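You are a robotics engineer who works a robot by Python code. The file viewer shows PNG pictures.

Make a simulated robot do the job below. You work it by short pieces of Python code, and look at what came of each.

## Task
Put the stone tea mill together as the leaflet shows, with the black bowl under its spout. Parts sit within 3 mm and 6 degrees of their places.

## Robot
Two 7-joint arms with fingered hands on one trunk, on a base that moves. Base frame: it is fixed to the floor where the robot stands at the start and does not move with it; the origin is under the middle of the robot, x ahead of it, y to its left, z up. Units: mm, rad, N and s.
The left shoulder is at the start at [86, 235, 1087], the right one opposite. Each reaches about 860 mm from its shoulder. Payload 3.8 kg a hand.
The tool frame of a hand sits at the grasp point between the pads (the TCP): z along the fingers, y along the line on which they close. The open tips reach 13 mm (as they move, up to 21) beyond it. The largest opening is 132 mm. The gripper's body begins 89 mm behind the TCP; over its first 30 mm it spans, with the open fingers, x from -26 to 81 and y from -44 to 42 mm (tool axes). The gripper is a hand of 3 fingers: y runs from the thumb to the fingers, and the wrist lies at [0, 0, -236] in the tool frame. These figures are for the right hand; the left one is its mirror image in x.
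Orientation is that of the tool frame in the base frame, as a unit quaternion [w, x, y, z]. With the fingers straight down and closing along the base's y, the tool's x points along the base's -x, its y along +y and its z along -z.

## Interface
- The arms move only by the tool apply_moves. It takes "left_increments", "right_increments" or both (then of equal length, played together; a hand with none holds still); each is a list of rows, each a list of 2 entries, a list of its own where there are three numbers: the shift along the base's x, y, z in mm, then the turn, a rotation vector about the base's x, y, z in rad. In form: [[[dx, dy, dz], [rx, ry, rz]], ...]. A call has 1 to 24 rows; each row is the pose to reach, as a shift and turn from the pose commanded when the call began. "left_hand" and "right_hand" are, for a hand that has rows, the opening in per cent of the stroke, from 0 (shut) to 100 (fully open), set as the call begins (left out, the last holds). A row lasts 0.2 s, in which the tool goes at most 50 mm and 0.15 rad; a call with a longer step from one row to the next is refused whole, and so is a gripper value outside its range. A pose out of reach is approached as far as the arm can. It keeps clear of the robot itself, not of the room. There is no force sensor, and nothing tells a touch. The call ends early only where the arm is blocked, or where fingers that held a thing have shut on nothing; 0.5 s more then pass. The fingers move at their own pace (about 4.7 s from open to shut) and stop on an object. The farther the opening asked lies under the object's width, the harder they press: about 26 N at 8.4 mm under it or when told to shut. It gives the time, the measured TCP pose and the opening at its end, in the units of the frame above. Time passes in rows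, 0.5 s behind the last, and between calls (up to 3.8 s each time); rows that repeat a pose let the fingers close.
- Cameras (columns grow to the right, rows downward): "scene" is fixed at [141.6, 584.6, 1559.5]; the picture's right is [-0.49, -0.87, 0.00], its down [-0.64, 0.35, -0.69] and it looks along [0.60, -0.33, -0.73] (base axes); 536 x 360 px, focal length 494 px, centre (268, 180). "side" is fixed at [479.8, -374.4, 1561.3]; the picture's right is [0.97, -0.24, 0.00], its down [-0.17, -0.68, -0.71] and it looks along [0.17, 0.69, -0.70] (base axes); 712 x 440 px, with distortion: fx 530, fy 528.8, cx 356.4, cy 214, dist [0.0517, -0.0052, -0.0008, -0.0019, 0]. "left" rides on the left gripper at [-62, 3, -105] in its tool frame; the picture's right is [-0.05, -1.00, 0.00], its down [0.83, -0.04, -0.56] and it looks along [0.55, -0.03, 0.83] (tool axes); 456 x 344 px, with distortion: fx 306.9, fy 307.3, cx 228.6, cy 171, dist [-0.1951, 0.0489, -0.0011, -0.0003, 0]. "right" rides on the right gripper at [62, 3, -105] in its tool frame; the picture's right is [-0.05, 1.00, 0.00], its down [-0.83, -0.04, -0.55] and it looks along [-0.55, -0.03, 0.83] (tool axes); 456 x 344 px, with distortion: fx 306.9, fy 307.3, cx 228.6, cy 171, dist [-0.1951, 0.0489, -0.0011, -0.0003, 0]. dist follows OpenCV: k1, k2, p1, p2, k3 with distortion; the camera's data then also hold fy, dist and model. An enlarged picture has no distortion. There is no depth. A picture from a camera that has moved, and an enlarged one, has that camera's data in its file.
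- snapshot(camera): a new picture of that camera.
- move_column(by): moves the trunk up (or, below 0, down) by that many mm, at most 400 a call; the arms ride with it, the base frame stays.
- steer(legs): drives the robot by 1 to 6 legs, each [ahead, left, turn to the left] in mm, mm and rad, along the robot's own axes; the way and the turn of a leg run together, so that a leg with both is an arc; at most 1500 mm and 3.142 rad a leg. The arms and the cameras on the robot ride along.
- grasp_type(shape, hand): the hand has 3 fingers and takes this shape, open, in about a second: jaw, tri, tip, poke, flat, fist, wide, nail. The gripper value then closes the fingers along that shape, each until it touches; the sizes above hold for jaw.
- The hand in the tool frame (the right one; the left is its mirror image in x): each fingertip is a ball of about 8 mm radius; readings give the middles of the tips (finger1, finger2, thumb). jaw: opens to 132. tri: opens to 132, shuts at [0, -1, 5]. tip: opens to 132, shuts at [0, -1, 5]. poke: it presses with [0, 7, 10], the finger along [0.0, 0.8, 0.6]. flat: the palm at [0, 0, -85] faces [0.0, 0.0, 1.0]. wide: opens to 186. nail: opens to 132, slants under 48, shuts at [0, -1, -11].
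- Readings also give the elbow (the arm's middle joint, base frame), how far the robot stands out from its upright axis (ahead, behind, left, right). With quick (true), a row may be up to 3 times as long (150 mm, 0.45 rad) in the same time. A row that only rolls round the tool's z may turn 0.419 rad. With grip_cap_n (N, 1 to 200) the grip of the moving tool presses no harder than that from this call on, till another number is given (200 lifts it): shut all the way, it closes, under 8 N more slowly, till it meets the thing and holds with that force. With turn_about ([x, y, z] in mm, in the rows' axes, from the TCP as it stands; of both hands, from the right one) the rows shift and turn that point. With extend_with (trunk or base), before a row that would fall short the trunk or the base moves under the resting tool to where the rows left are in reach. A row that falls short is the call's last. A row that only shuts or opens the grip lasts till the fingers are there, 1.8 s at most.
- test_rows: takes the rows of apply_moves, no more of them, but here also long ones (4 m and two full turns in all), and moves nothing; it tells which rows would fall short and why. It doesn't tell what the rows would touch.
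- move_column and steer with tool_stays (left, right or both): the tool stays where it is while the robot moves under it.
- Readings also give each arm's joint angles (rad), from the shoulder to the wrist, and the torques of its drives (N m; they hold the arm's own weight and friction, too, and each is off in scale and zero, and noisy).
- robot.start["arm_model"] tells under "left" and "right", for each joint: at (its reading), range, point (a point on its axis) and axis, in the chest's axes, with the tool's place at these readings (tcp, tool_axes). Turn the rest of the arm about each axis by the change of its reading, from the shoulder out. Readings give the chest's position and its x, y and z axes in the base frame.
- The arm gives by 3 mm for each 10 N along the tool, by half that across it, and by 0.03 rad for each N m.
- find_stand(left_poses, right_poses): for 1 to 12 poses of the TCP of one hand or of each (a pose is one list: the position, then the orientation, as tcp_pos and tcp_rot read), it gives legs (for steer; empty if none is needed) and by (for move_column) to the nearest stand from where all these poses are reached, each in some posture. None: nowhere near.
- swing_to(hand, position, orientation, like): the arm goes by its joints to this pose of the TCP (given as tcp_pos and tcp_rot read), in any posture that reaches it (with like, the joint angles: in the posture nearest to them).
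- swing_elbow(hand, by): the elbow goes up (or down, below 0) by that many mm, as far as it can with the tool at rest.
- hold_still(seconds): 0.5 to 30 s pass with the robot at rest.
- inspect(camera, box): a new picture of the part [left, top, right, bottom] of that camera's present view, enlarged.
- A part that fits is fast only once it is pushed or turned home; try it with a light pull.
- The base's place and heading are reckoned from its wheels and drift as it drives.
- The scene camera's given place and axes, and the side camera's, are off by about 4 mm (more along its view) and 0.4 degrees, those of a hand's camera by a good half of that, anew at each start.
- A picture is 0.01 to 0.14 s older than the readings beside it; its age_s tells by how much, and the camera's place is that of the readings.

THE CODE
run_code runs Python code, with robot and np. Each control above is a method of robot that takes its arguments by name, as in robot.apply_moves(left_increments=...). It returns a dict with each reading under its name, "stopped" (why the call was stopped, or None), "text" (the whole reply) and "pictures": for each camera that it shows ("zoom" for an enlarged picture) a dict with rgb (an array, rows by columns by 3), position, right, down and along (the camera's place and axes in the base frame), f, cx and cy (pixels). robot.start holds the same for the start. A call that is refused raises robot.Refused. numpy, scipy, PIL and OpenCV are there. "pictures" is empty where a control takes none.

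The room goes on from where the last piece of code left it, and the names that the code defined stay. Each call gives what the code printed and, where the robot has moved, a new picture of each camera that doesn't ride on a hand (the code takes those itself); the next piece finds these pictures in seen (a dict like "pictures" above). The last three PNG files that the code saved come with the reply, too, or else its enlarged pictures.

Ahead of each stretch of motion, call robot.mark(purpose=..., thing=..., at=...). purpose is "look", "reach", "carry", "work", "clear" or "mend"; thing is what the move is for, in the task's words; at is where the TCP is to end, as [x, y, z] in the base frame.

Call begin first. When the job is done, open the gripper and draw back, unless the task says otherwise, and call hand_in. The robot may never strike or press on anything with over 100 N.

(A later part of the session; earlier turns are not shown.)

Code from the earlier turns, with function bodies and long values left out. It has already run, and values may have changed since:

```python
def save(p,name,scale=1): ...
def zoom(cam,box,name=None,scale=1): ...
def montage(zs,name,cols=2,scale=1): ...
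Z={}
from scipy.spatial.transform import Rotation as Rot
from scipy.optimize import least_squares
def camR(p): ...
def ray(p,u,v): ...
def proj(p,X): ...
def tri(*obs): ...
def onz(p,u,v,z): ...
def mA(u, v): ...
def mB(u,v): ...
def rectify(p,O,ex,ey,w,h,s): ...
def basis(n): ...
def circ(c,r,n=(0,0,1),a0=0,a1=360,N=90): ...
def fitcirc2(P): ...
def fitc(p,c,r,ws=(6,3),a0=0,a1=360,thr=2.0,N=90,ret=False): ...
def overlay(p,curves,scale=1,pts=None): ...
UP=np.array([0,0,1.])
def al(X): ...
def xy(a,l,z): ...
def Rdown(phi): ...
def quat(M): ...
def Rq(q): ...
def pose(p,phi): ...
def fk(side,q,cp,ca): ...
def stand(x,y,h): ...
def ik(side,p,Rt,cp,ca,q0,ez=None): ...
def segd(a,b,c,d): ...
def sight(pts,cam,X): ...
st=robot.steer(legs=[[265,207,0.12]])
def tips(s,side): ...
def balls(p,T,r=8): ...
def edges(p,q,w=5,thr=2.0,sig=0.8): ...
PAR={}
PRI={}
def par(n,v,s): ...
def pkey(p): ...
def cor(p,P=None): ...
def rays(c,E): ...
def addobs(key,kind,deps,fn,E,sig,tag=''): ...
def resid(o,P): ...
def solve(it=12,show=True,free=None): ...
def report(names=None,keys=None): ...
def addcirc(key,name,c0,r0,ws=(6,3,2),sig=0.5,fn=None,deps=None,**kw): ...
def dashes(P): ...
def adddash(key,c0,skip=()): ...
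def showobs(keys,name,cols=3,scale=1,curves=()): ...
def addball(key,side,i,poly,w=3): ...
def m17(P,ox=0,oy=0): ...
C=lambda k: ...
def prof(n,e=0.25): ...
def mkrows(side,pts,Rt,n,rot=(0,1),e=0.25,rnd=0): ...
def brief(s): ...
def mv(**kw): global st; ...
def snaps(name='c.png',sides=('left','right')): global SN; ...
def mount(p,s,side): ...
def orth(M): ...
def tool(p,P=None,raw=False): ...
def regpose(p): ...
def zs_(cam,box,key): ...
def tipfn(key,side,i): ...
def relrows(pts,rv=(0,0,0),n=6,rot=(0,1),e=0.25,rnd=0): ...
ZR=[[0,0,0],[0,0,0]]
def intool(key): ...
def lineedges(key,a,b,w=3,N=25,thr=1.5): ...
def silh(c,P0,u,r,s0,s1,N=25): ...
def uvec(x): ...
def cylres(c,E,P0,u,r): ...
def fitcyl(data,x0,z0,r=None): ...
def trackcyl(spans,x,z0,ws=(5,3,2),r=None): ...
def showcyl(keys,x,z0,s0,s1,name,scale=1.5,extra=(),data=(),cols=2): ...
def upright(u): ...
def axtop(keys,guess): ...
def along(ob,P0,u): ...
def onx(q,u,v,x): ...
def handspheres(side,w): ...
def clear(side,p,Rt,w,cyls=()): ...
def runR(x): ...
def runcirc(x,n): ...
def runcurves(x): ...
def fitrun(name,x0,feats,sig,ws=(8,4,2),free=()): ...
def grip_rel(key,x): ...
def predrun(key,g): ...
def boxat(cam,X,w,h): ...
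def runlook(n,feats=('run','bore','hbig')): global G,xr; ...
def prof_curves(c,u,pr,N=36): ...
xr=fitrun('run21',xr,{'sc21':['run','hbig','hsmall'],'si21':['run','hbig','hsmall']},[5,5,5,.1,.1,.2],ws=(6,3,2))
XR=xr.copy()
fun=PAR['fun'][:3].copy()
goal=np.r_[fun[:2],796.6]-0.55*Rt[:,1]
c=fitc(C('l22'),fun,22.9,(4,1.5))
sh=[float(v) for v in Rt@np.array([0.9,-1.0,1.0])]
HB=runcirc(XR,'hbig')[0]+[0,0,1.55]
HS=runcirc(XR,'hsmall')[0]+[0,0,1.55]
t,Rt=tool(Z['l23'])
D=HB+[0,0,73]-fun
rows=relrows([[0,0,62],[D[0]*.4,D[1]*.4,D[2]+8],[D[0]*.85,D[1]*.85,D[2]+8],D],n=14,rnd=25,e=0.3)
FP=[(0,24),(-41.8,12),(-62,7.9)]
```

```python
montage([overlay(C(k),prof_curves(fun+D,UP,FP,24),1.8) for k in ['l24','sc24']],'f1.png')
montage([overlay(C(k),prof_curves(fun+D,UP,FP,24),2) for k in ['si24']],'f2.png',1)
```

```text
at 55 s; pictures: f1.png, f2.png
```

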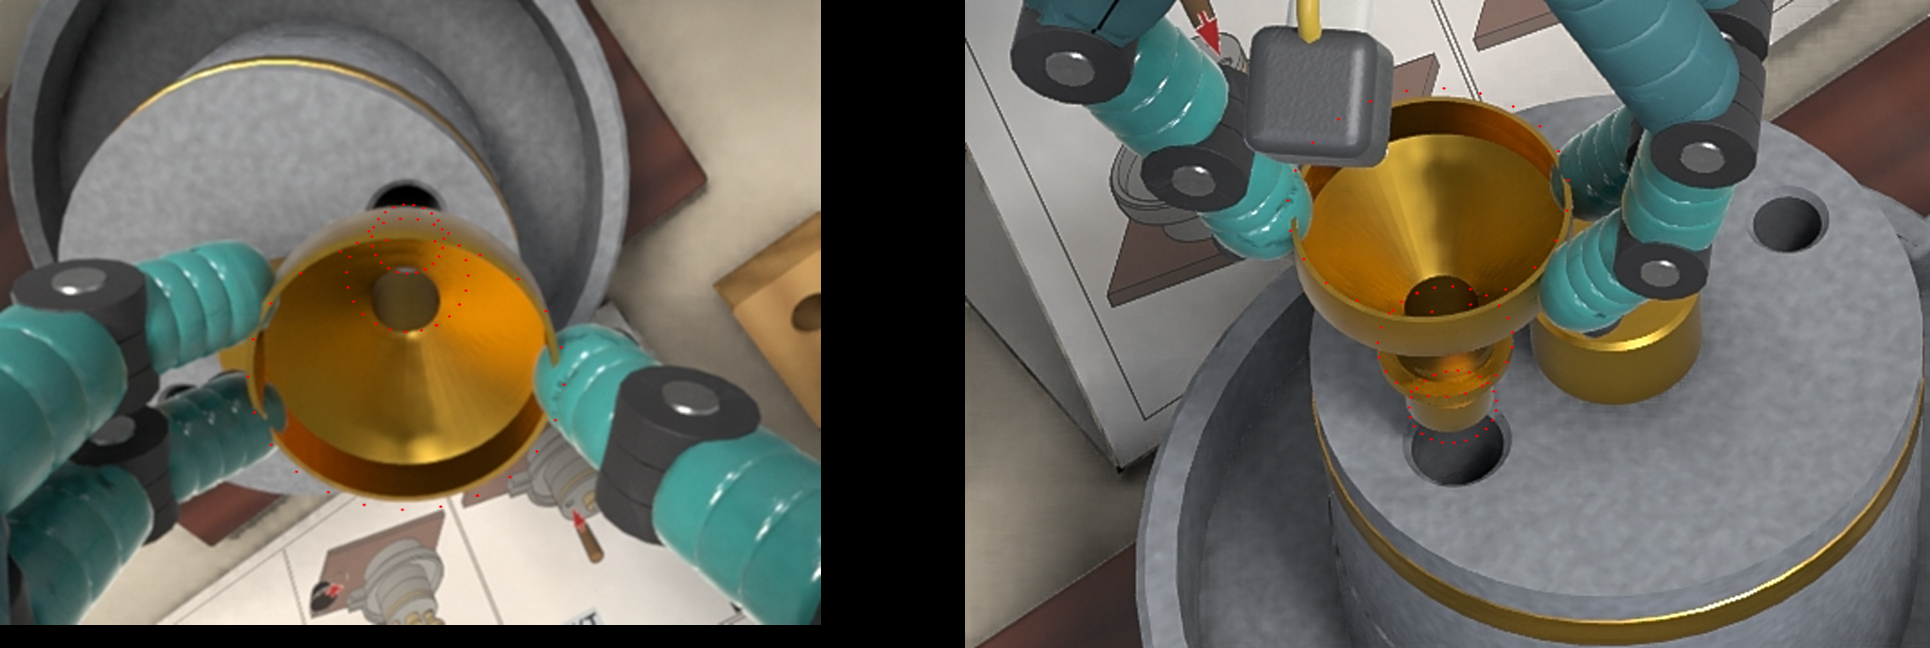

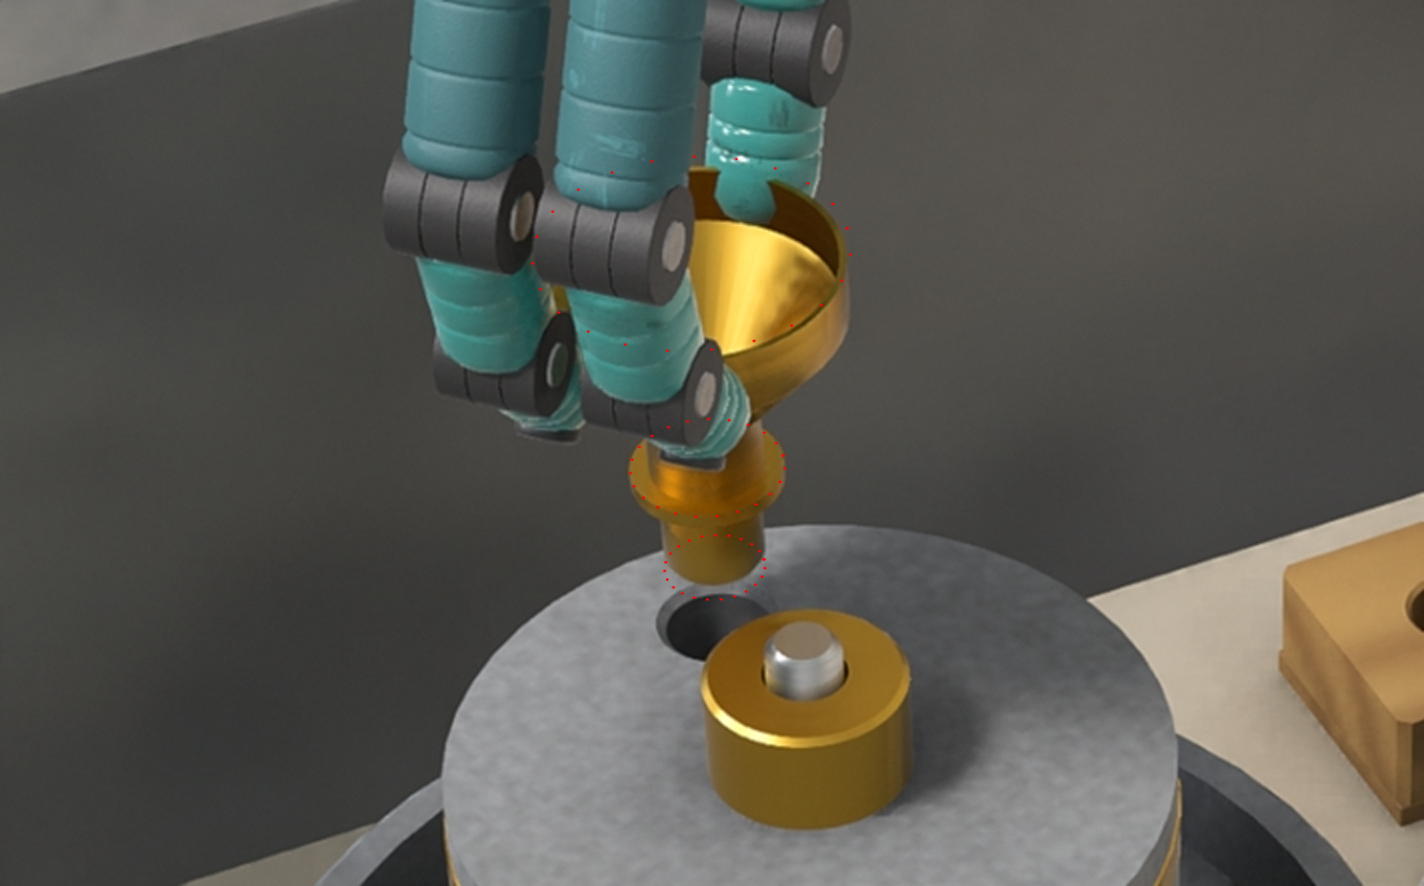

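```python
def midray(key,a,b,w=3):
    ea=lineedges(key,np.array(a)-[0,3],np.array(a)+[0,3],w,7);eb=lineedges(key,np.array(b)-[0,3],np.array(b)+[0,3],w,7);print(key,len(ea),len(eb),np.median(ea,0),np.median(eb,0));return [(key,ea),(key,eb)]
data=midray('si24',(662/2,535/2),(764/2,533/2))+midray('sc24',((1405-965)/1.8,396/1.8),((1494-965)/1.8,392/1.8))
def fitv(data,x0):
    f=lambda x:np.concatenate([cylres(C(k),E,np.array([x[0],x[1],880]),UP,x[2]) for k,E in data if len(E)]);return least_squares(f,x0,loss='soft_l1',f_scale=.1).x
stem=fitv(data,[*HB[:2],7.9]);print('stem',stem,stem[:2]-HB[:2])
data=midray('si24',(629/2,472/2),(785/2,470/2))+midray('sc24',((1378-965)/1.8,352/1.8),((1514-965)/1.8,346/1.8));print('collar',fitv(data,[*HB[:2],12]))
for n in ['run']:
    c,u,r=runcirc(XR,n);e=edges(Z['l24'],proj(C('l24'),circ(c,r,u,a0=75,a1=230)),3);addobs('l24','circn',['run21'],lambda P:runcirc(P['run21'],'run'),e,0.5,n)
for k in ['l24','sc24']: print(addcirc(k,'fun24',fun+D+[-0.3,0.3,-2],22.95,(3,1.5)))
print(addcirc('si24','fun24',fun+D+[-0.3,0.3,-2],22.95,(2,1.5),a0=-80,a1=45))
solve(4,show=False,free=['fun24',pkey(Z['l24'])]);report(['fun24'],['l24','sc24','si24']);print(tool(Z['l24'])[0])
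showobs(['l24','sc24','si24'],'f3.png',2,1.3)
```

```text
si24 7 7 [330.2 267.5] [381.4 266.5]
sc24 6 2 [244.02 220.5 ] [291.06 215.28]
stem [598.43 430.76   7.98] [0.08 0.48]
si24 7 7 [314.1 236. ] [391.78 235.  ]
sc24 7 7 [228.49 195.56] [303.46 192.22]
collar [598.26 430.53  12.  ]
(array([597.86, 429.94, 942.15]), np.float64(23.043558570582697))
(array([597.76, 430.17, 942.15]), np.float64(23.00647677074103))
(array([596.19, 431.41, 942.15]), np.float64(24.490610401819044))
fun24 [597.65 430.26 942.45  22.99] +- [0.07 0.07 0.08 0.05]
l24/run:0.07(78) l24/fun24:0.08(62) sc24/fun24:0.08(66) si24/fun24:0.15(82)
[598.27 430.5  943.09]
at 55 s; pictures: f3.png
```

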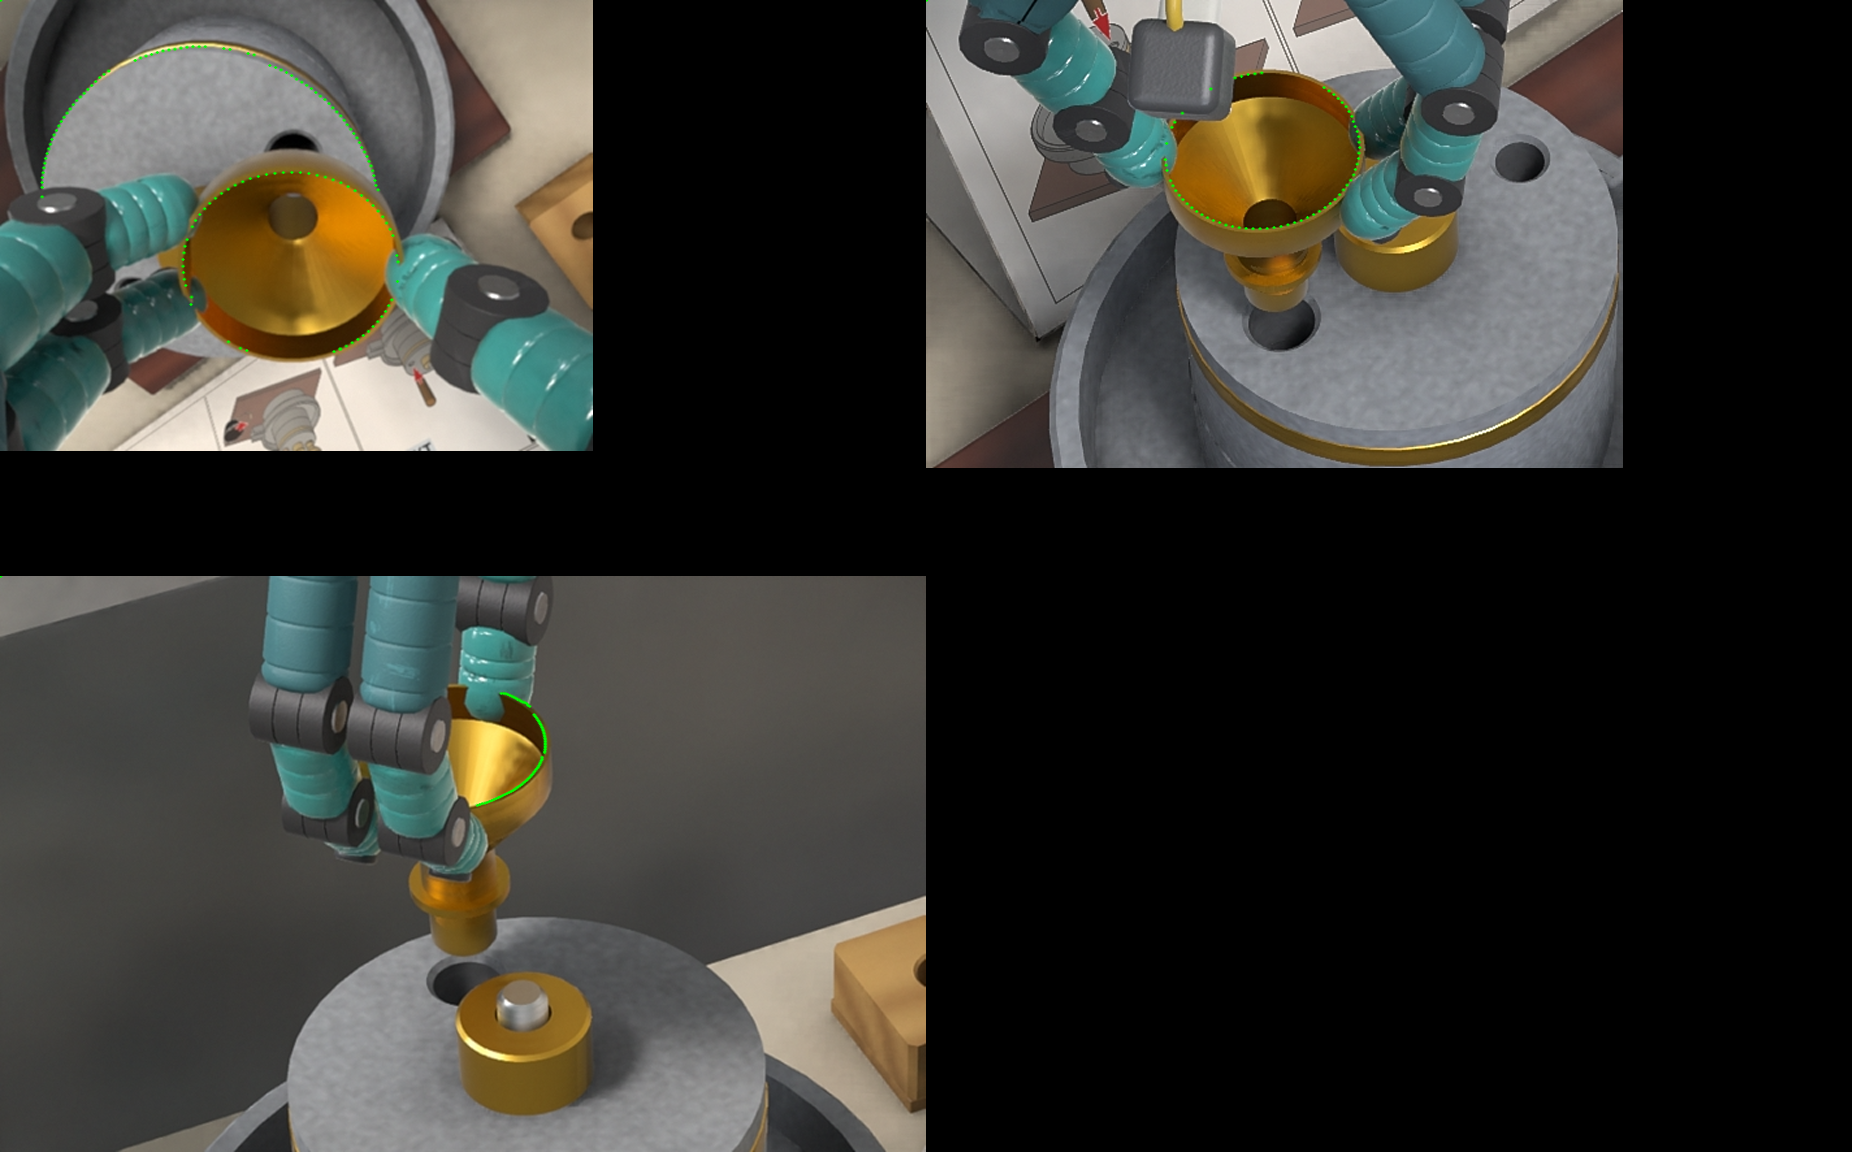

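```python
rows=[[[0,-0.4,-3],[-.004,.007,0]]]+[[[0,-0.4,z],[-.006,.012,0]] for z in (-8,-13,-19,-24,-28,-30.5)]
mv(left_increments=rows,turn_about=[0,0,-60])
zs_('left',[110,20,350,250],'l25');zs_('side',boxat('side',HB+[0,0,25],75,70),'si25');zs_('scene',boxat('scene',HB+[0,0,25],70,70),'sc25')
FT=HB+[0,0,41.8]
for k in ['l25','sc25']: print(fitc(C(k),FT,22.95,(3,1.5)),FT)
print(fitc(intool('l25'),[0,0.5,0.5],22.9,(4,1.5)))
montage([overlay(C(k),prof_curves(FT,UP,FP[:2],24),1.4) for k in ['l25','sc25','si25']],'f4.png')
```

```text
t 57.0 stopped None chest [297.2, 233.6, 1080.2]
left [598.2, 430.9, 913.7] phi -32.8 zax [-11.  -9.] w 39.9 tips [[-11.6, 27.9, 4.9], [11.8, 28.2, 5.0], [0.3, -29.3, 4.0]] 
   q [1.826, 1.276, -1.038, 2.344, -1.344, 1.635, 2.395] tq [11.09, 3.87, 4.8, -1.07, 0.09, 0.02, -0.05] elbow [522.7, 720.1, 1126.4]
right [891.5, -0.8, 823.9] phi -77.7 zax [-3.  3.] w 102.5 tips [[11.8, 59.3, 4.3], [-12.4, 59.8, 5.8], [-0.7, -60.8, 3.7]] 
   q [1.681, 1.143, -1.145, 1.333, 1.548, -1.541, -2.676] tq [17.06, 6.02, 8.81, 0.59, 0.14, -0.1, 0.09] elbow [641.9, -167.8, 1071.6]
(array([597.6 , 430.22, 912.95]), np.float64(22.81), np.float64(0.03), 81) [598.35 430.28 912.95]
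(array([598.14, 429.92, 912.95]), np.float64(22.94), np.float64(0.03), 73) [598.35 430.28 912.95]
(array([-0.44,  0.46,  0.5 ]), np.float64(22.85), np.float64(0.04), 79)
at 57 s; pictures: scene, side, f4.png
```

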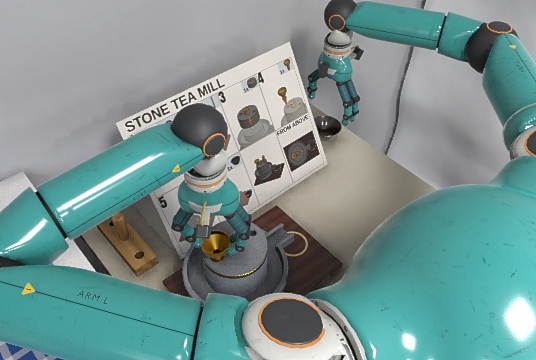

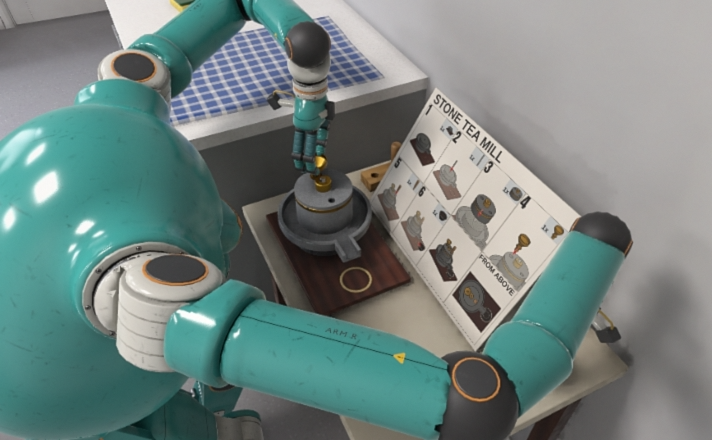

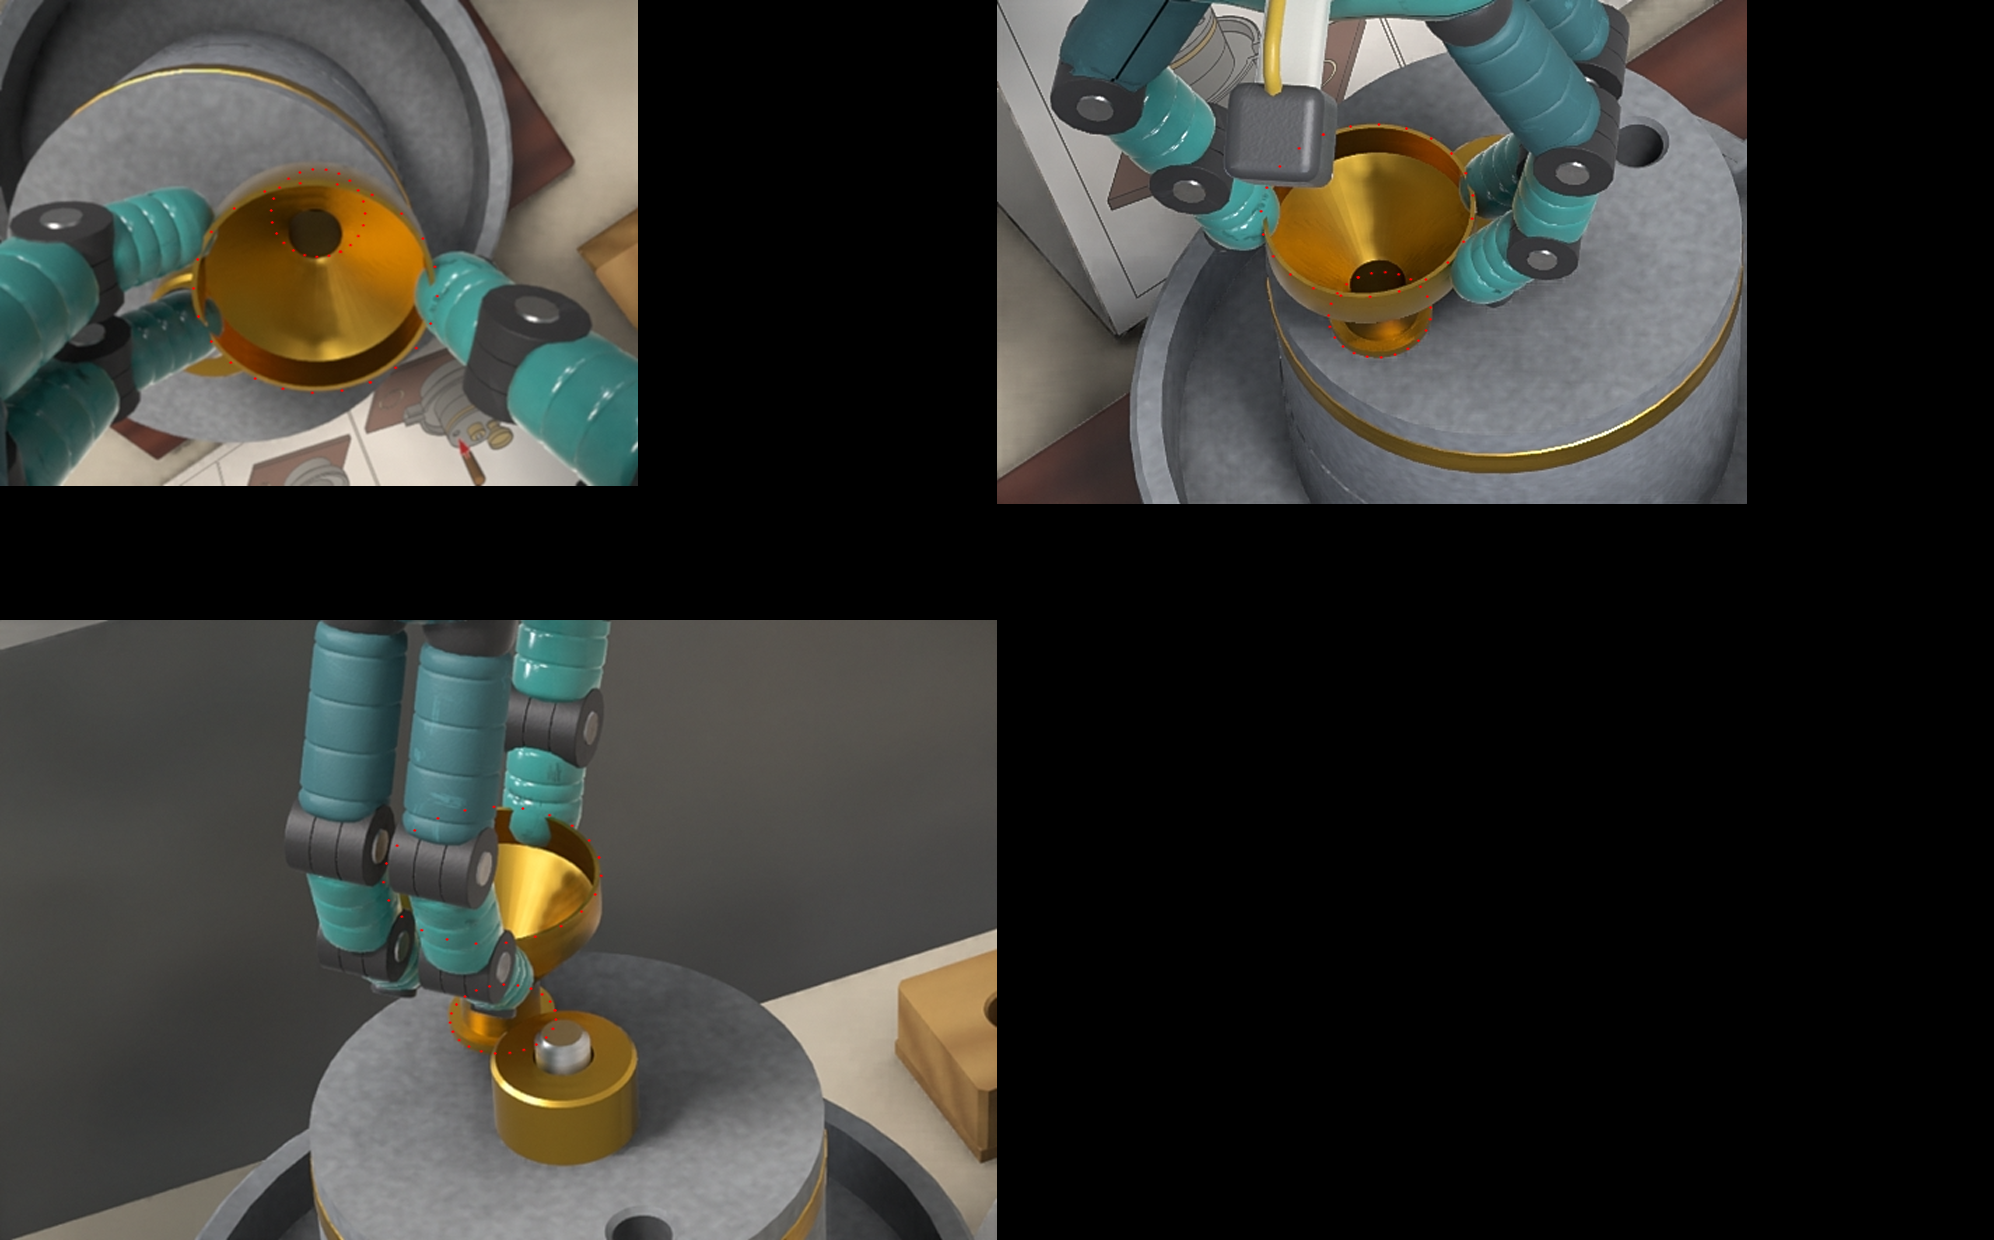

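```python
robot.mark(purpose='clear',thing='funnel',at=[598,431,940])
mv(left_increments=[ZR]*3+[[[0,0,z],[0,0,0]] for z in (3,13,26)],left_hand=47)
han=np.array([804.,547.7,830.])
robot.mark(purpose='reach',thing='wooden handle',at=[805,549,815])
p0=np.array(st['left_tcp_pos']);R0_=Rq(st['left_tcp_rot'])
rows=mkrows('left',[xy(800,360,935),han+[0,2,52]],Rdown(-30),11,rnd=40,e=0.3)
print([clear('left',p0+r[0],Rot.from_rotvec(r[1]).as_matrix()@R0_,50,{'fun':(FT,24,913)}) for r in rows],clear('left',han+[0,2,-15],Rdown(-30),42))
mv(left_increments=rows,left_hand=32)
zs_('left',[160,30,300,170],'l26');zs_('side',[355,120,425,190],'si26');zs_('scene',[85,190,160,260],'sc26');zs_('side',boxat('side',XR[:3]+[0,0,15],85,80),'si26m')
print(fitc(C('si26m'),FT,22.95,(3,1.5)),FT)
HP=[(0,6),(-6,11),(-75.7,11)]
montage([overlay(C(k),prof_curves(han,UP,HP,24),1.4) for k in ['l26','sc26','si26','si26m']],'f5.png')
```

```text
t 59.6 stopped None chest [297.2, 233.6, 1080.1]
left [599.9, 431.5, 940.4] phi -32.8 zax [-11.  -9.] w 61.5 tips [[-12.3, 38.8, 6.2], [11.4, 38.6, 4.9], [0.5, -39.8, 4.2]] 
   q [1.876, 1.281, -1.002, 2.314, -1.271, 1.679, 2.386] tq [10.98, 2.78, 4.7, -1.61, -0.02, -0.03, 0.03] elbow [521.1, 718.8, 1135.3]
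right [891.5, -0.8, 823.8] phi -77.7 zax [-3.  3.] w 102.5 tips [[11.8, 59.3, 4.3], [-12.4, 59.8, 5.8], [-0.7, -60.8, 3.7]] 
   q [1.681, 1.143, -1.145, 1.333, 1.548, -1.541, -2.676] tq [17.32, 6.27, 8.96, 0.4, 0.13, -0.05, 0.06] elbow [641.9, -167.8, 1071.6]
[{'leaf': 170.8, 'counter': 132.5, 'fun': 14.6}, {'leaf': 158.7, 'counter': 125.2, 'fun': 13.8}, {'leaf': 141.2, 'counter': 113.8, 'fun': 12.8}, {'leaf': 123.3, 'counter': 100.3, 'fun': 22.9}, {'leaf': 108.5, 'counter': 87.1, 'fun': 47.1}, {'leaf': 95.2, 'counter': 75.9, 'fun': 68.8}, {'leaf': 69.3, 'counter': 66.6, 'fun': 91.2}, {'leaf': 43.0, 'counter': 58.3, 'fun': 114.5}, {'leaf': 26.3, 'counter': 51.4, 'fun': 134.6}, {'leaf': 18.1, 'counter': 46.9, 'fun': 147.9}, {'leaf': 14.8, 'counter': 45.0, 'fun': 154.1}] {'leaf': 9.8, 'counter': 36.6}
t 62.1 stopped None chest [297.1, 233.6, 1080.5]
left [804.8, 550.1, 880.1] phi -29.9 zax [-2.  1.] w 42.5 tips [[-12.2, 28.8, 4.4], [11.8, 28.9, 6.1], [-0.2, -30.1, 3.7]] 
   q [1.766, 1.155, -1.114, 1.489, -1.55, 1.649, 1.672] tq [15.09, 5.66, 5.82, 0.33, -0.05, -0.06, 0.03] elbow [545.0, 695.6, 1093.2]
right [891.5, -0.8, 823.9] phi -77.7 zax [-3.  3.] w 102.5 tips [[11.8, 59.3, 4.3], [-12.4, 59.8, 5.8], [-0.7, -60.8, 3.7]] 
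   q [1.679, 1.143, -1.145, 1.332, 1.548, -1.539, -2.676] tq [17.21, 6.7, 8.65, 0.51, 0.1, -0.11, 0.06] elbow [644.1, -168.8, 1071.5]
(array([598.06, 430.34, 912.95]), np.float64(22.94), np.float64(0.04), 78) [598.35 430.28 912.95]
at 62 s; pictures: scene, side, f5.png
```

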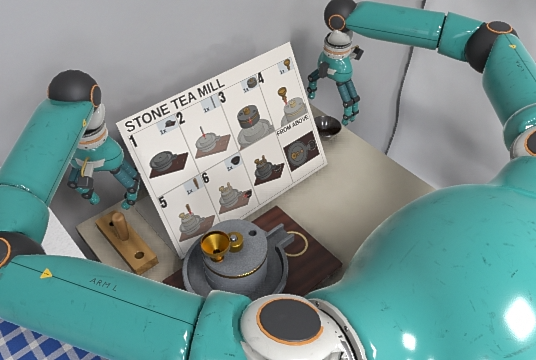

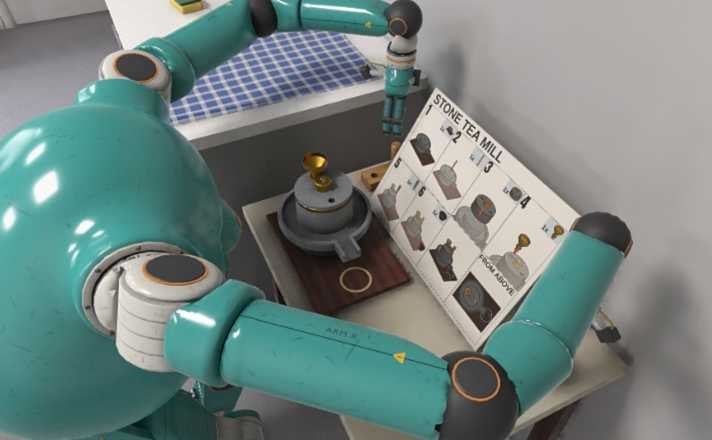

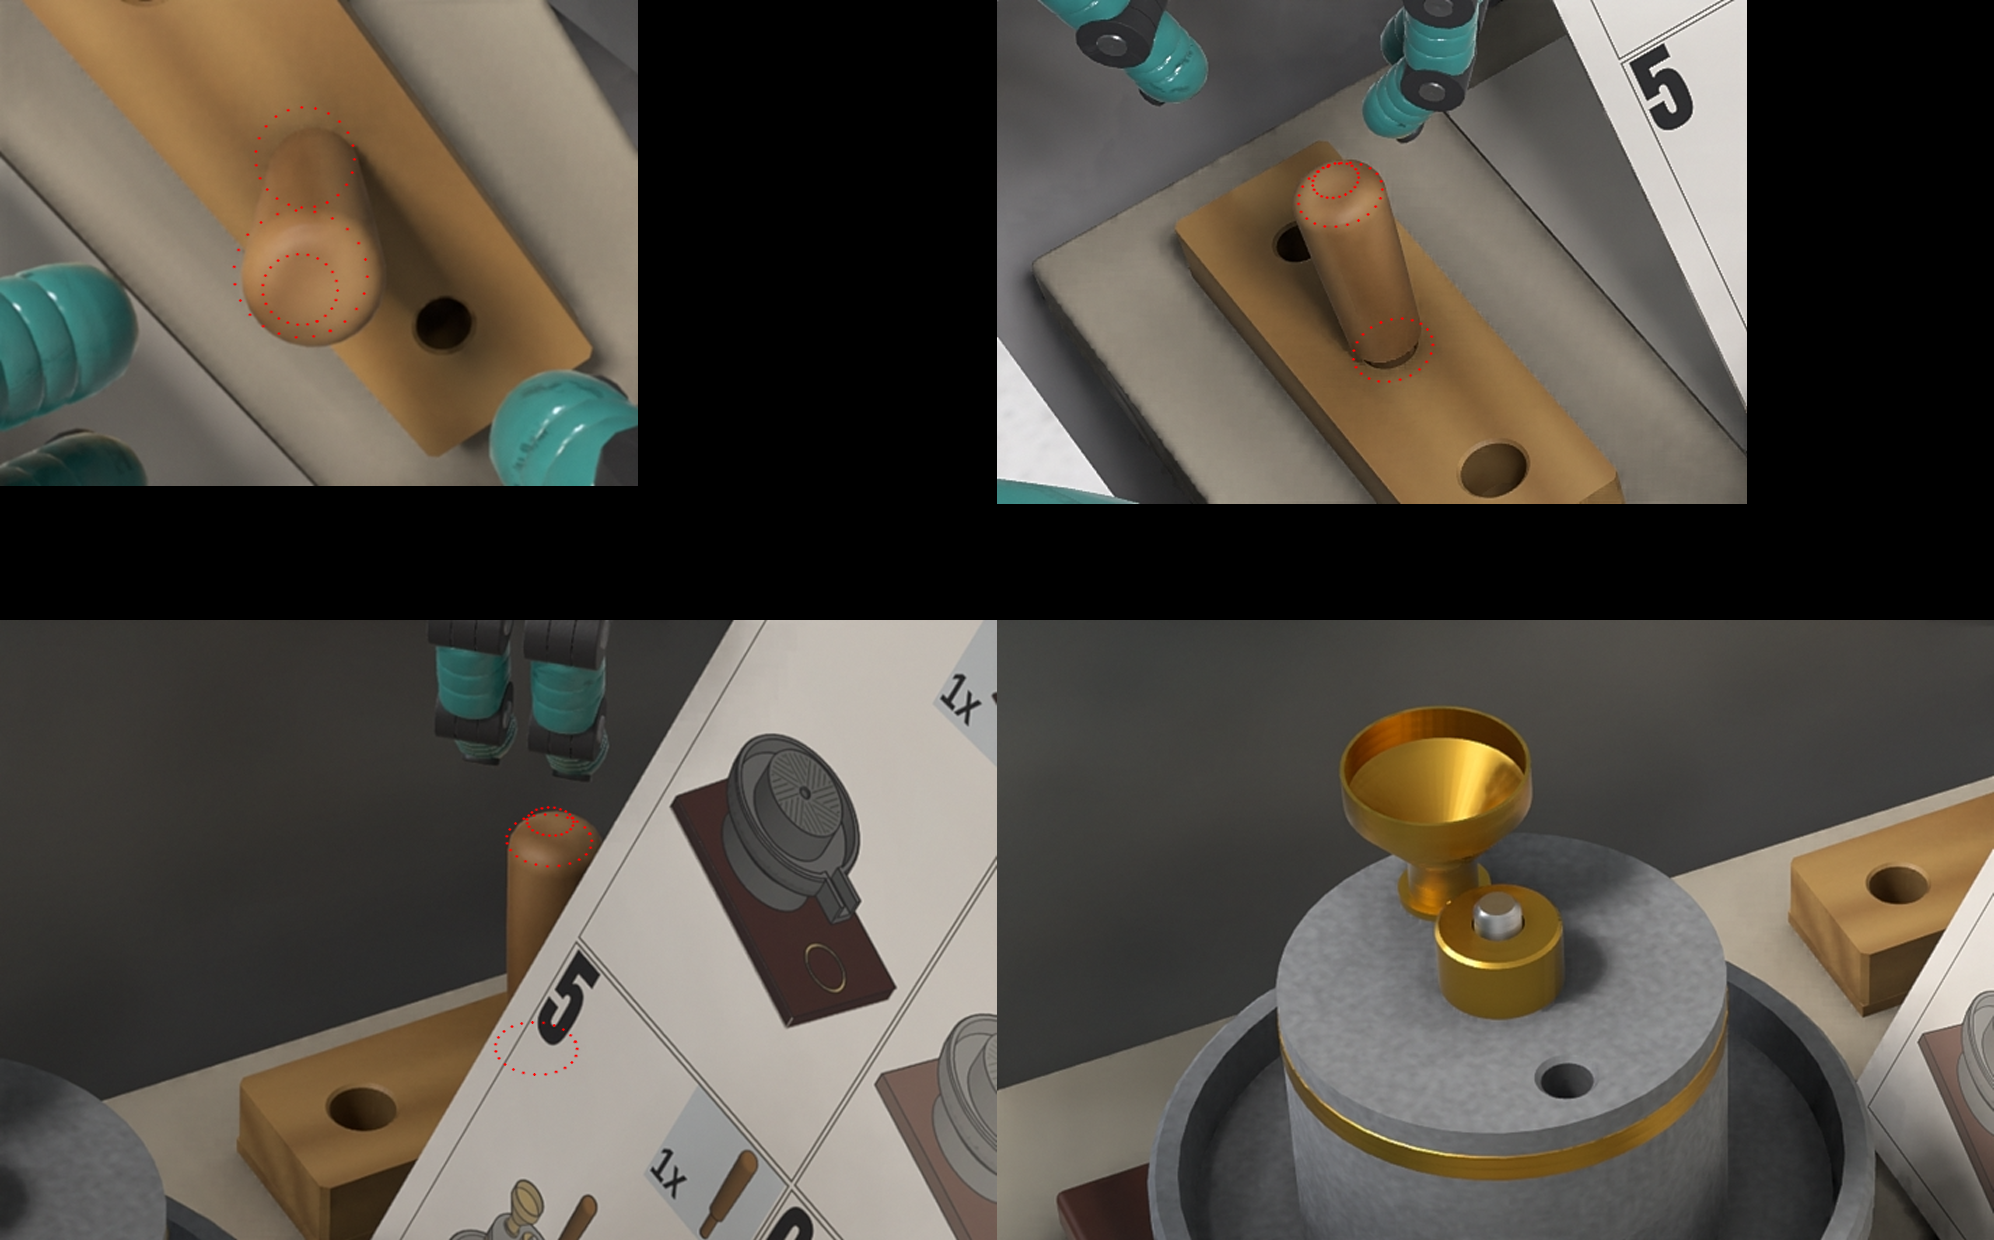

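```python
print(addcirc('sc26','rackF',onz(C('sc26'),(1494-997)/1.4,470/1.4,752.8),8.4,(3,2),N=40),addcirc('si26','rackF',onz(C('si26'),362/1.4,(1110-620)/1.4,752.8),8.4,(3,2),N=40))
print(addcirc('l26','rackA',onz(C('l26'),443/1.4,325/1.4,752.8),6.5,(3,2),N=40),addcirc('sc26','rackA',PAR['rackA'][:3],6.5,(3,2),N=40,a0=0,a1=180))
PRI['rackA']=(np.r_[PAR['rackA'][:2],752.9,6.5],np.array([30,30,.2,.2]))
solve(4,show=False,free=['rackF','rackA',pkey(Z['l26'])]);report(['rackF','rackA',pkey(Z['l26'])],['l26','sc26','si26'])
def conesil(c,P0,u,r0,k,s0,s1,N=25):
    out=[[],[]]
    for s in np.linspace(s0,s1,N):
        Pc=P0+s*u;r=r0+k*s;v=c['position']-Pc;h=v@u;v=v-u*h;D=np.linalg.norm(v);v/=D;n=np.cross(u,v);cs=np.clip((r+k*h)/D,-1,1)
        for j,sg in enumerate((1,-1)): out[j].append(Pc+r*(cs*v+sg*np.sqrt(1-cs**2)*n))
    return [np.array(o) for o in out]
def coneres(c,E,P0,u,r0,k):
    d=rays(c,E);w=c['position']-P0;t=np.linalg.norm(w)+np.linspace(-90,90,361);X=w+d[:,None,:]*t[None,:,None];s=X@u
    return (np.linalg.norm(X-s[...,None]*u,axis=2)-(r0+k*s)).min(1)
def trackcone(spans,x,z0,sig,ws=(8,4,2)):
    x=np.array(x,float);xp=x.copy()
    for w in ws:
        data=[]
        for k,(s0,s1,js) in spans.items():
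            c=C(k);S=conesil(c,np.r_[x[:2],z0],uvec(x[2:4]),x[4],x[5],s0,s1)
            for j in js: data.append((k,edges(Z[k],proj(c,S[j]),w,1.5)))
        cs={k:C(k) for k in spans}
        f=lambda x:np.concatenate([coneres(cs[k],E,np.r_[x[:2],z0],uvec(x[2:4]),x[4],x[5]) for k,E in data if len(E)]+[0.1*(x-xp)/sig])
        s=least_squares(f,x,loss='soft_l1',f_scale=0.1,x_scale=[1,1,.02,.02,1,.02],diff_step=None);x=s.x
    print(np.round(x,4).tolist(),np.median(np.abs(s.fun)));return x,data
xh,data=trackcone({'l26':(-45,8,(0,1)),'sc26':(-55,8,(0,1)),'si26':(-35,8,(1,))},[805.3,547.8,0,0,11.3,0.035],812,np.array([5,5,.05,.05,1,.02]))
montage([overlay(C(k),conesil(C(k),np.r_[xh[:2],812],uvec(xh[2:4]),xh[4],xh[5],-57,12,10),1.4,np.vstack([E for kk,E in data if kk==k]+[np.zeros((1,2))])) for k in ['l26','sc26','si26']],'f6.png')
print(tool(Z['l26'])[0])
```

```text
(array([752.32, 536.22, 752.8 ]), np.float64(8.982892592371067)) (array([752.51, 536.52, 752.8 ]), np.float64(8.894405887024504))
(array([855.39, 559.59, 752.8 ]), np.float64(6.8436390058704655)) (array([855.01, 559.11, 752.8 ]), np.float64(6.808986404107535))
rackF [752.31 536.27 752.97   8.95] +- [0.12 0.11 0.14 0.06]
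rackA [854.94 559.17 752.89   6.78] +- [0.2  0.15 0.2  0.07]
pose_left_748.6_578.3_985.9 [ 0.29 -0.33 -0.56 -0.83 -1.27 -0.23] +- [0.35 0.31 0.47 1.09 1.06 1.46]
sc26/rackF:0.08(38) si26/rackF:0.10(39) l26/rackA:0.06(40) sc26/rackA:0.05(40)
[806.2088, 548.3206, -0.0023, 0.001, 12.1704, 0.0397] 0.10442124199409708
[804.15 549.69 880.5 ]
at 62 s; pictures: f6.png
```

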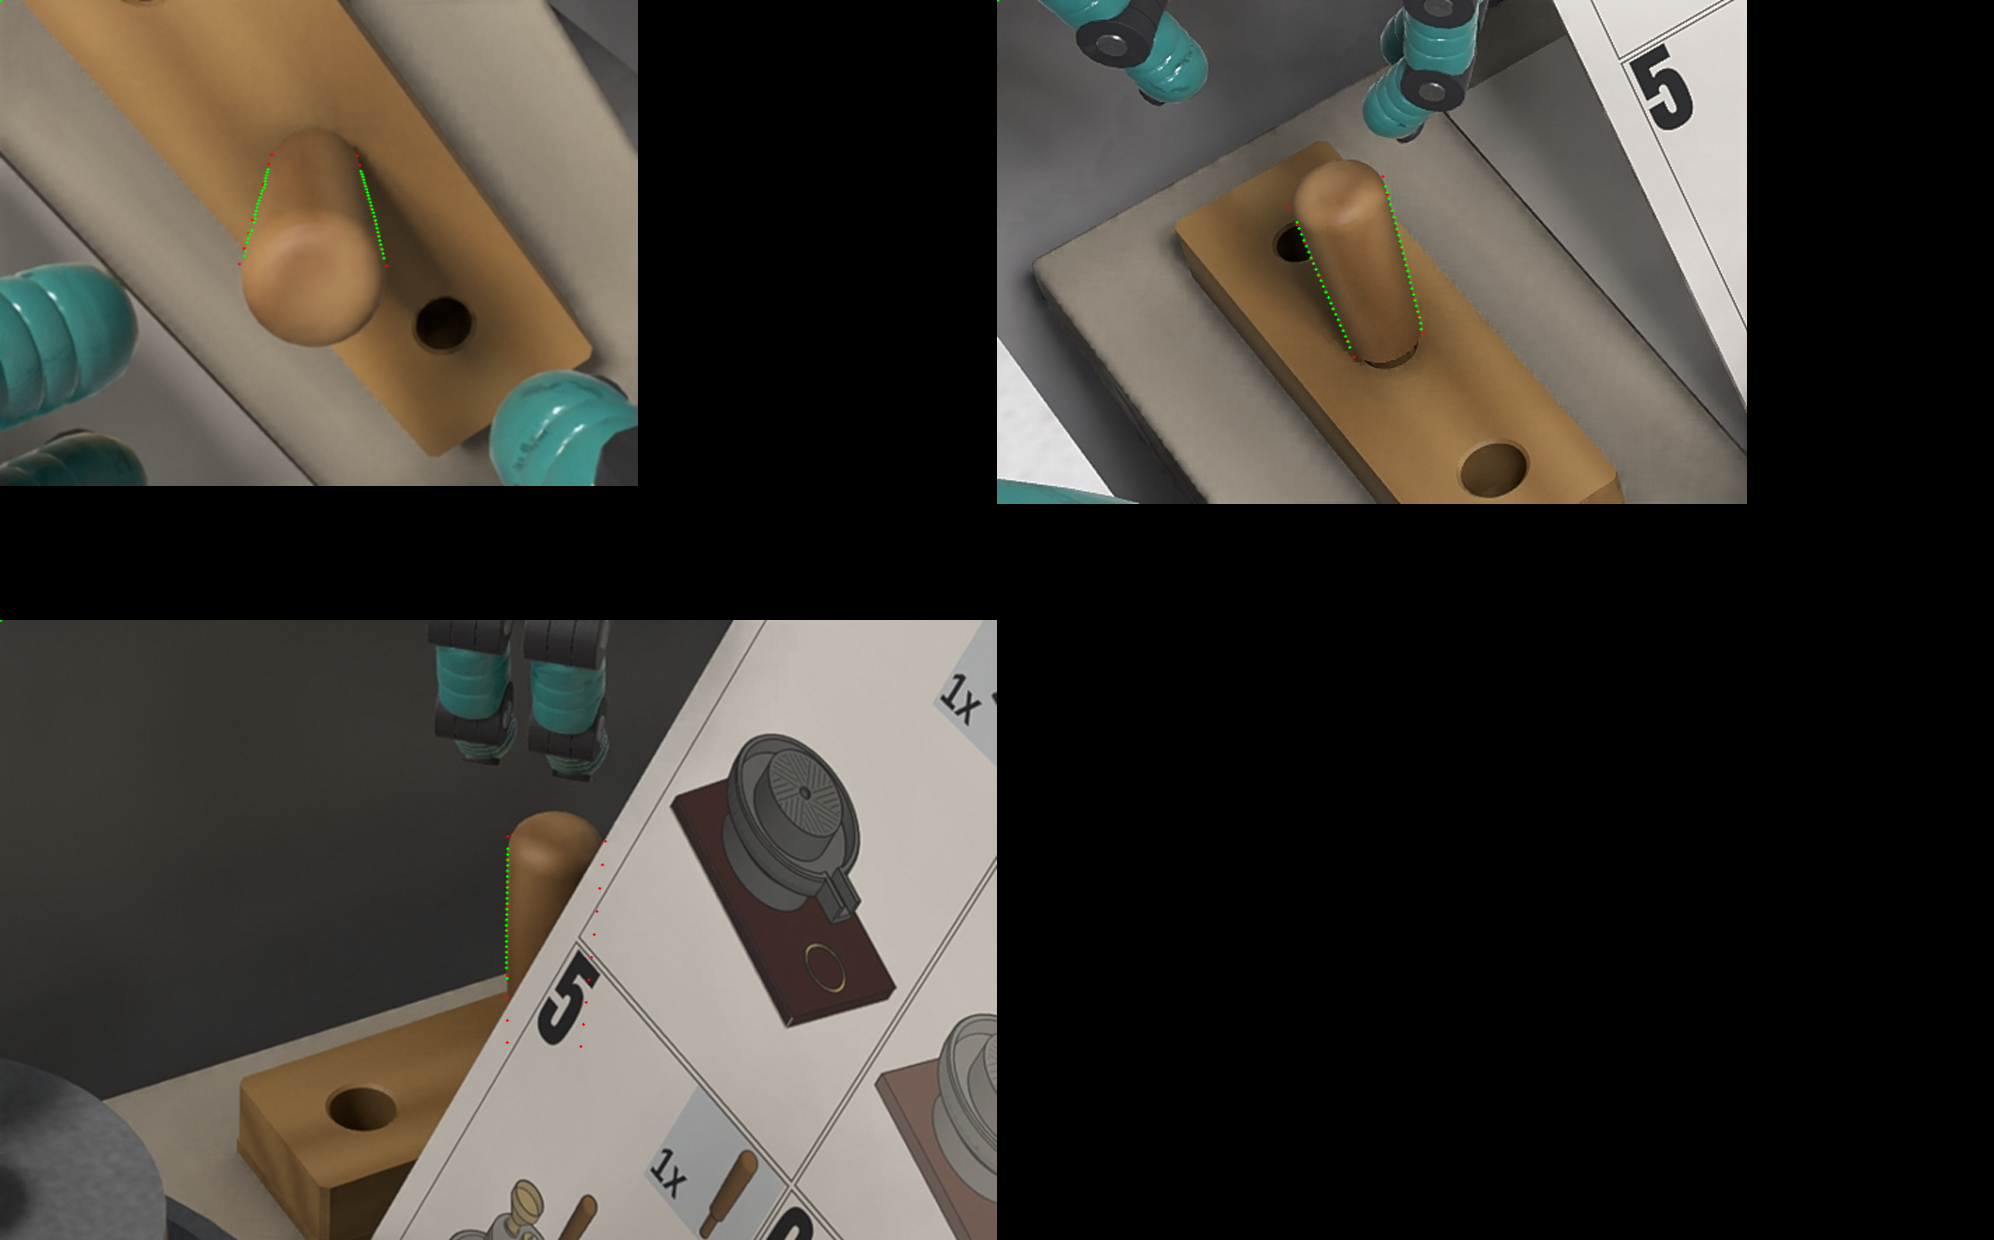

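```python
t,Rt=tool(Z['l26']);RT=Rdown(-40);goal=np.r_[xh[:2],816]-1.5*RT[:,1]
print(goal-t,[clear('left',goal,Rdown(p),42) for p in (-30,-40,-50)])
mv(left_increments=relrows([[*(goal-t)[:2],-32],goal-t],Rot.from_matrix(RT@Rt.T).as_rotvec(),n=7,rot=(0,.5),rnd=12))
zs_('left',[130,70,330,250],'l27');zs_('side',[355,120,425,190],'si27');zs_('scene',[85,190,160,260],'sc27')
addcirc('l27','rackA',PAR['rackA'][:3],6.8,(5,2),N=40);solve(3,show=False,free=[pkey(Z['l27'])])
t,Rt=tool(Z['l27']);print(t,tool(Z['l27'],raw=True)[0],Rt.T@(np.r_[xh[:2],811]-t))
montage([overlay(C(k),conesil(C(k),np.r_[xh[:2],812],uvec(xh[2:4]),xh[4],xh[5],-57,12,10)+[circ(PAR['rackA'][:3],6.8,N=16)],1.4) for k in ['l27','sc27','si27']],'f7.png')
```

```text
[  3.02  -0.22 -64.5 ] [{'leaf': 9.7, 'counter': 37.8}, {'leaf': 12.8, 'counter': 29.9}, {'leaf': 18.6, 'counter': 23.6}]
t 63.9 stopped None chest [297.0, 233.6, 1080.5]
left [806.9, 548.5, 817.5] phi -40.2 zax [ 2. -1.] w 42.5 tips [[-12.2, 28.8, 4.4], [11.8, 28.9, 6.1], [-0.2, -30.1, 3.7]] 
   q [1.669, 1.117, -1.143, 1.478, -1.616, 1.536, 1.491] tq [15.13, 5.67, 6.02, 0.23, 0.0, 0.02, -0.05] elbow [547.1, 697.4, 1063.2]
right [891.5, -0.8, 824.0] phi -77.7 zax [-3.  3.] w 102.5 tips [[11.8, 59.3, 4.3], [-12.4, 59.8, 5.8], [-0.7, -60.8, 3.7]] 
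   q [1.679, 1.143, -1.145, 1.332, 1.548, -1.539, -2.676] tq [17.51, 5.98, 8.87, 0.5, 0.12, -0.11, 0.08] elbow [641.1, -167.1, 1072.8]
[806.64 548.43 817.31] [806.87 547.71 817.49] [-0.27  0.36  6.31]
at 64 s; pictures: scene, side, f7.png
```

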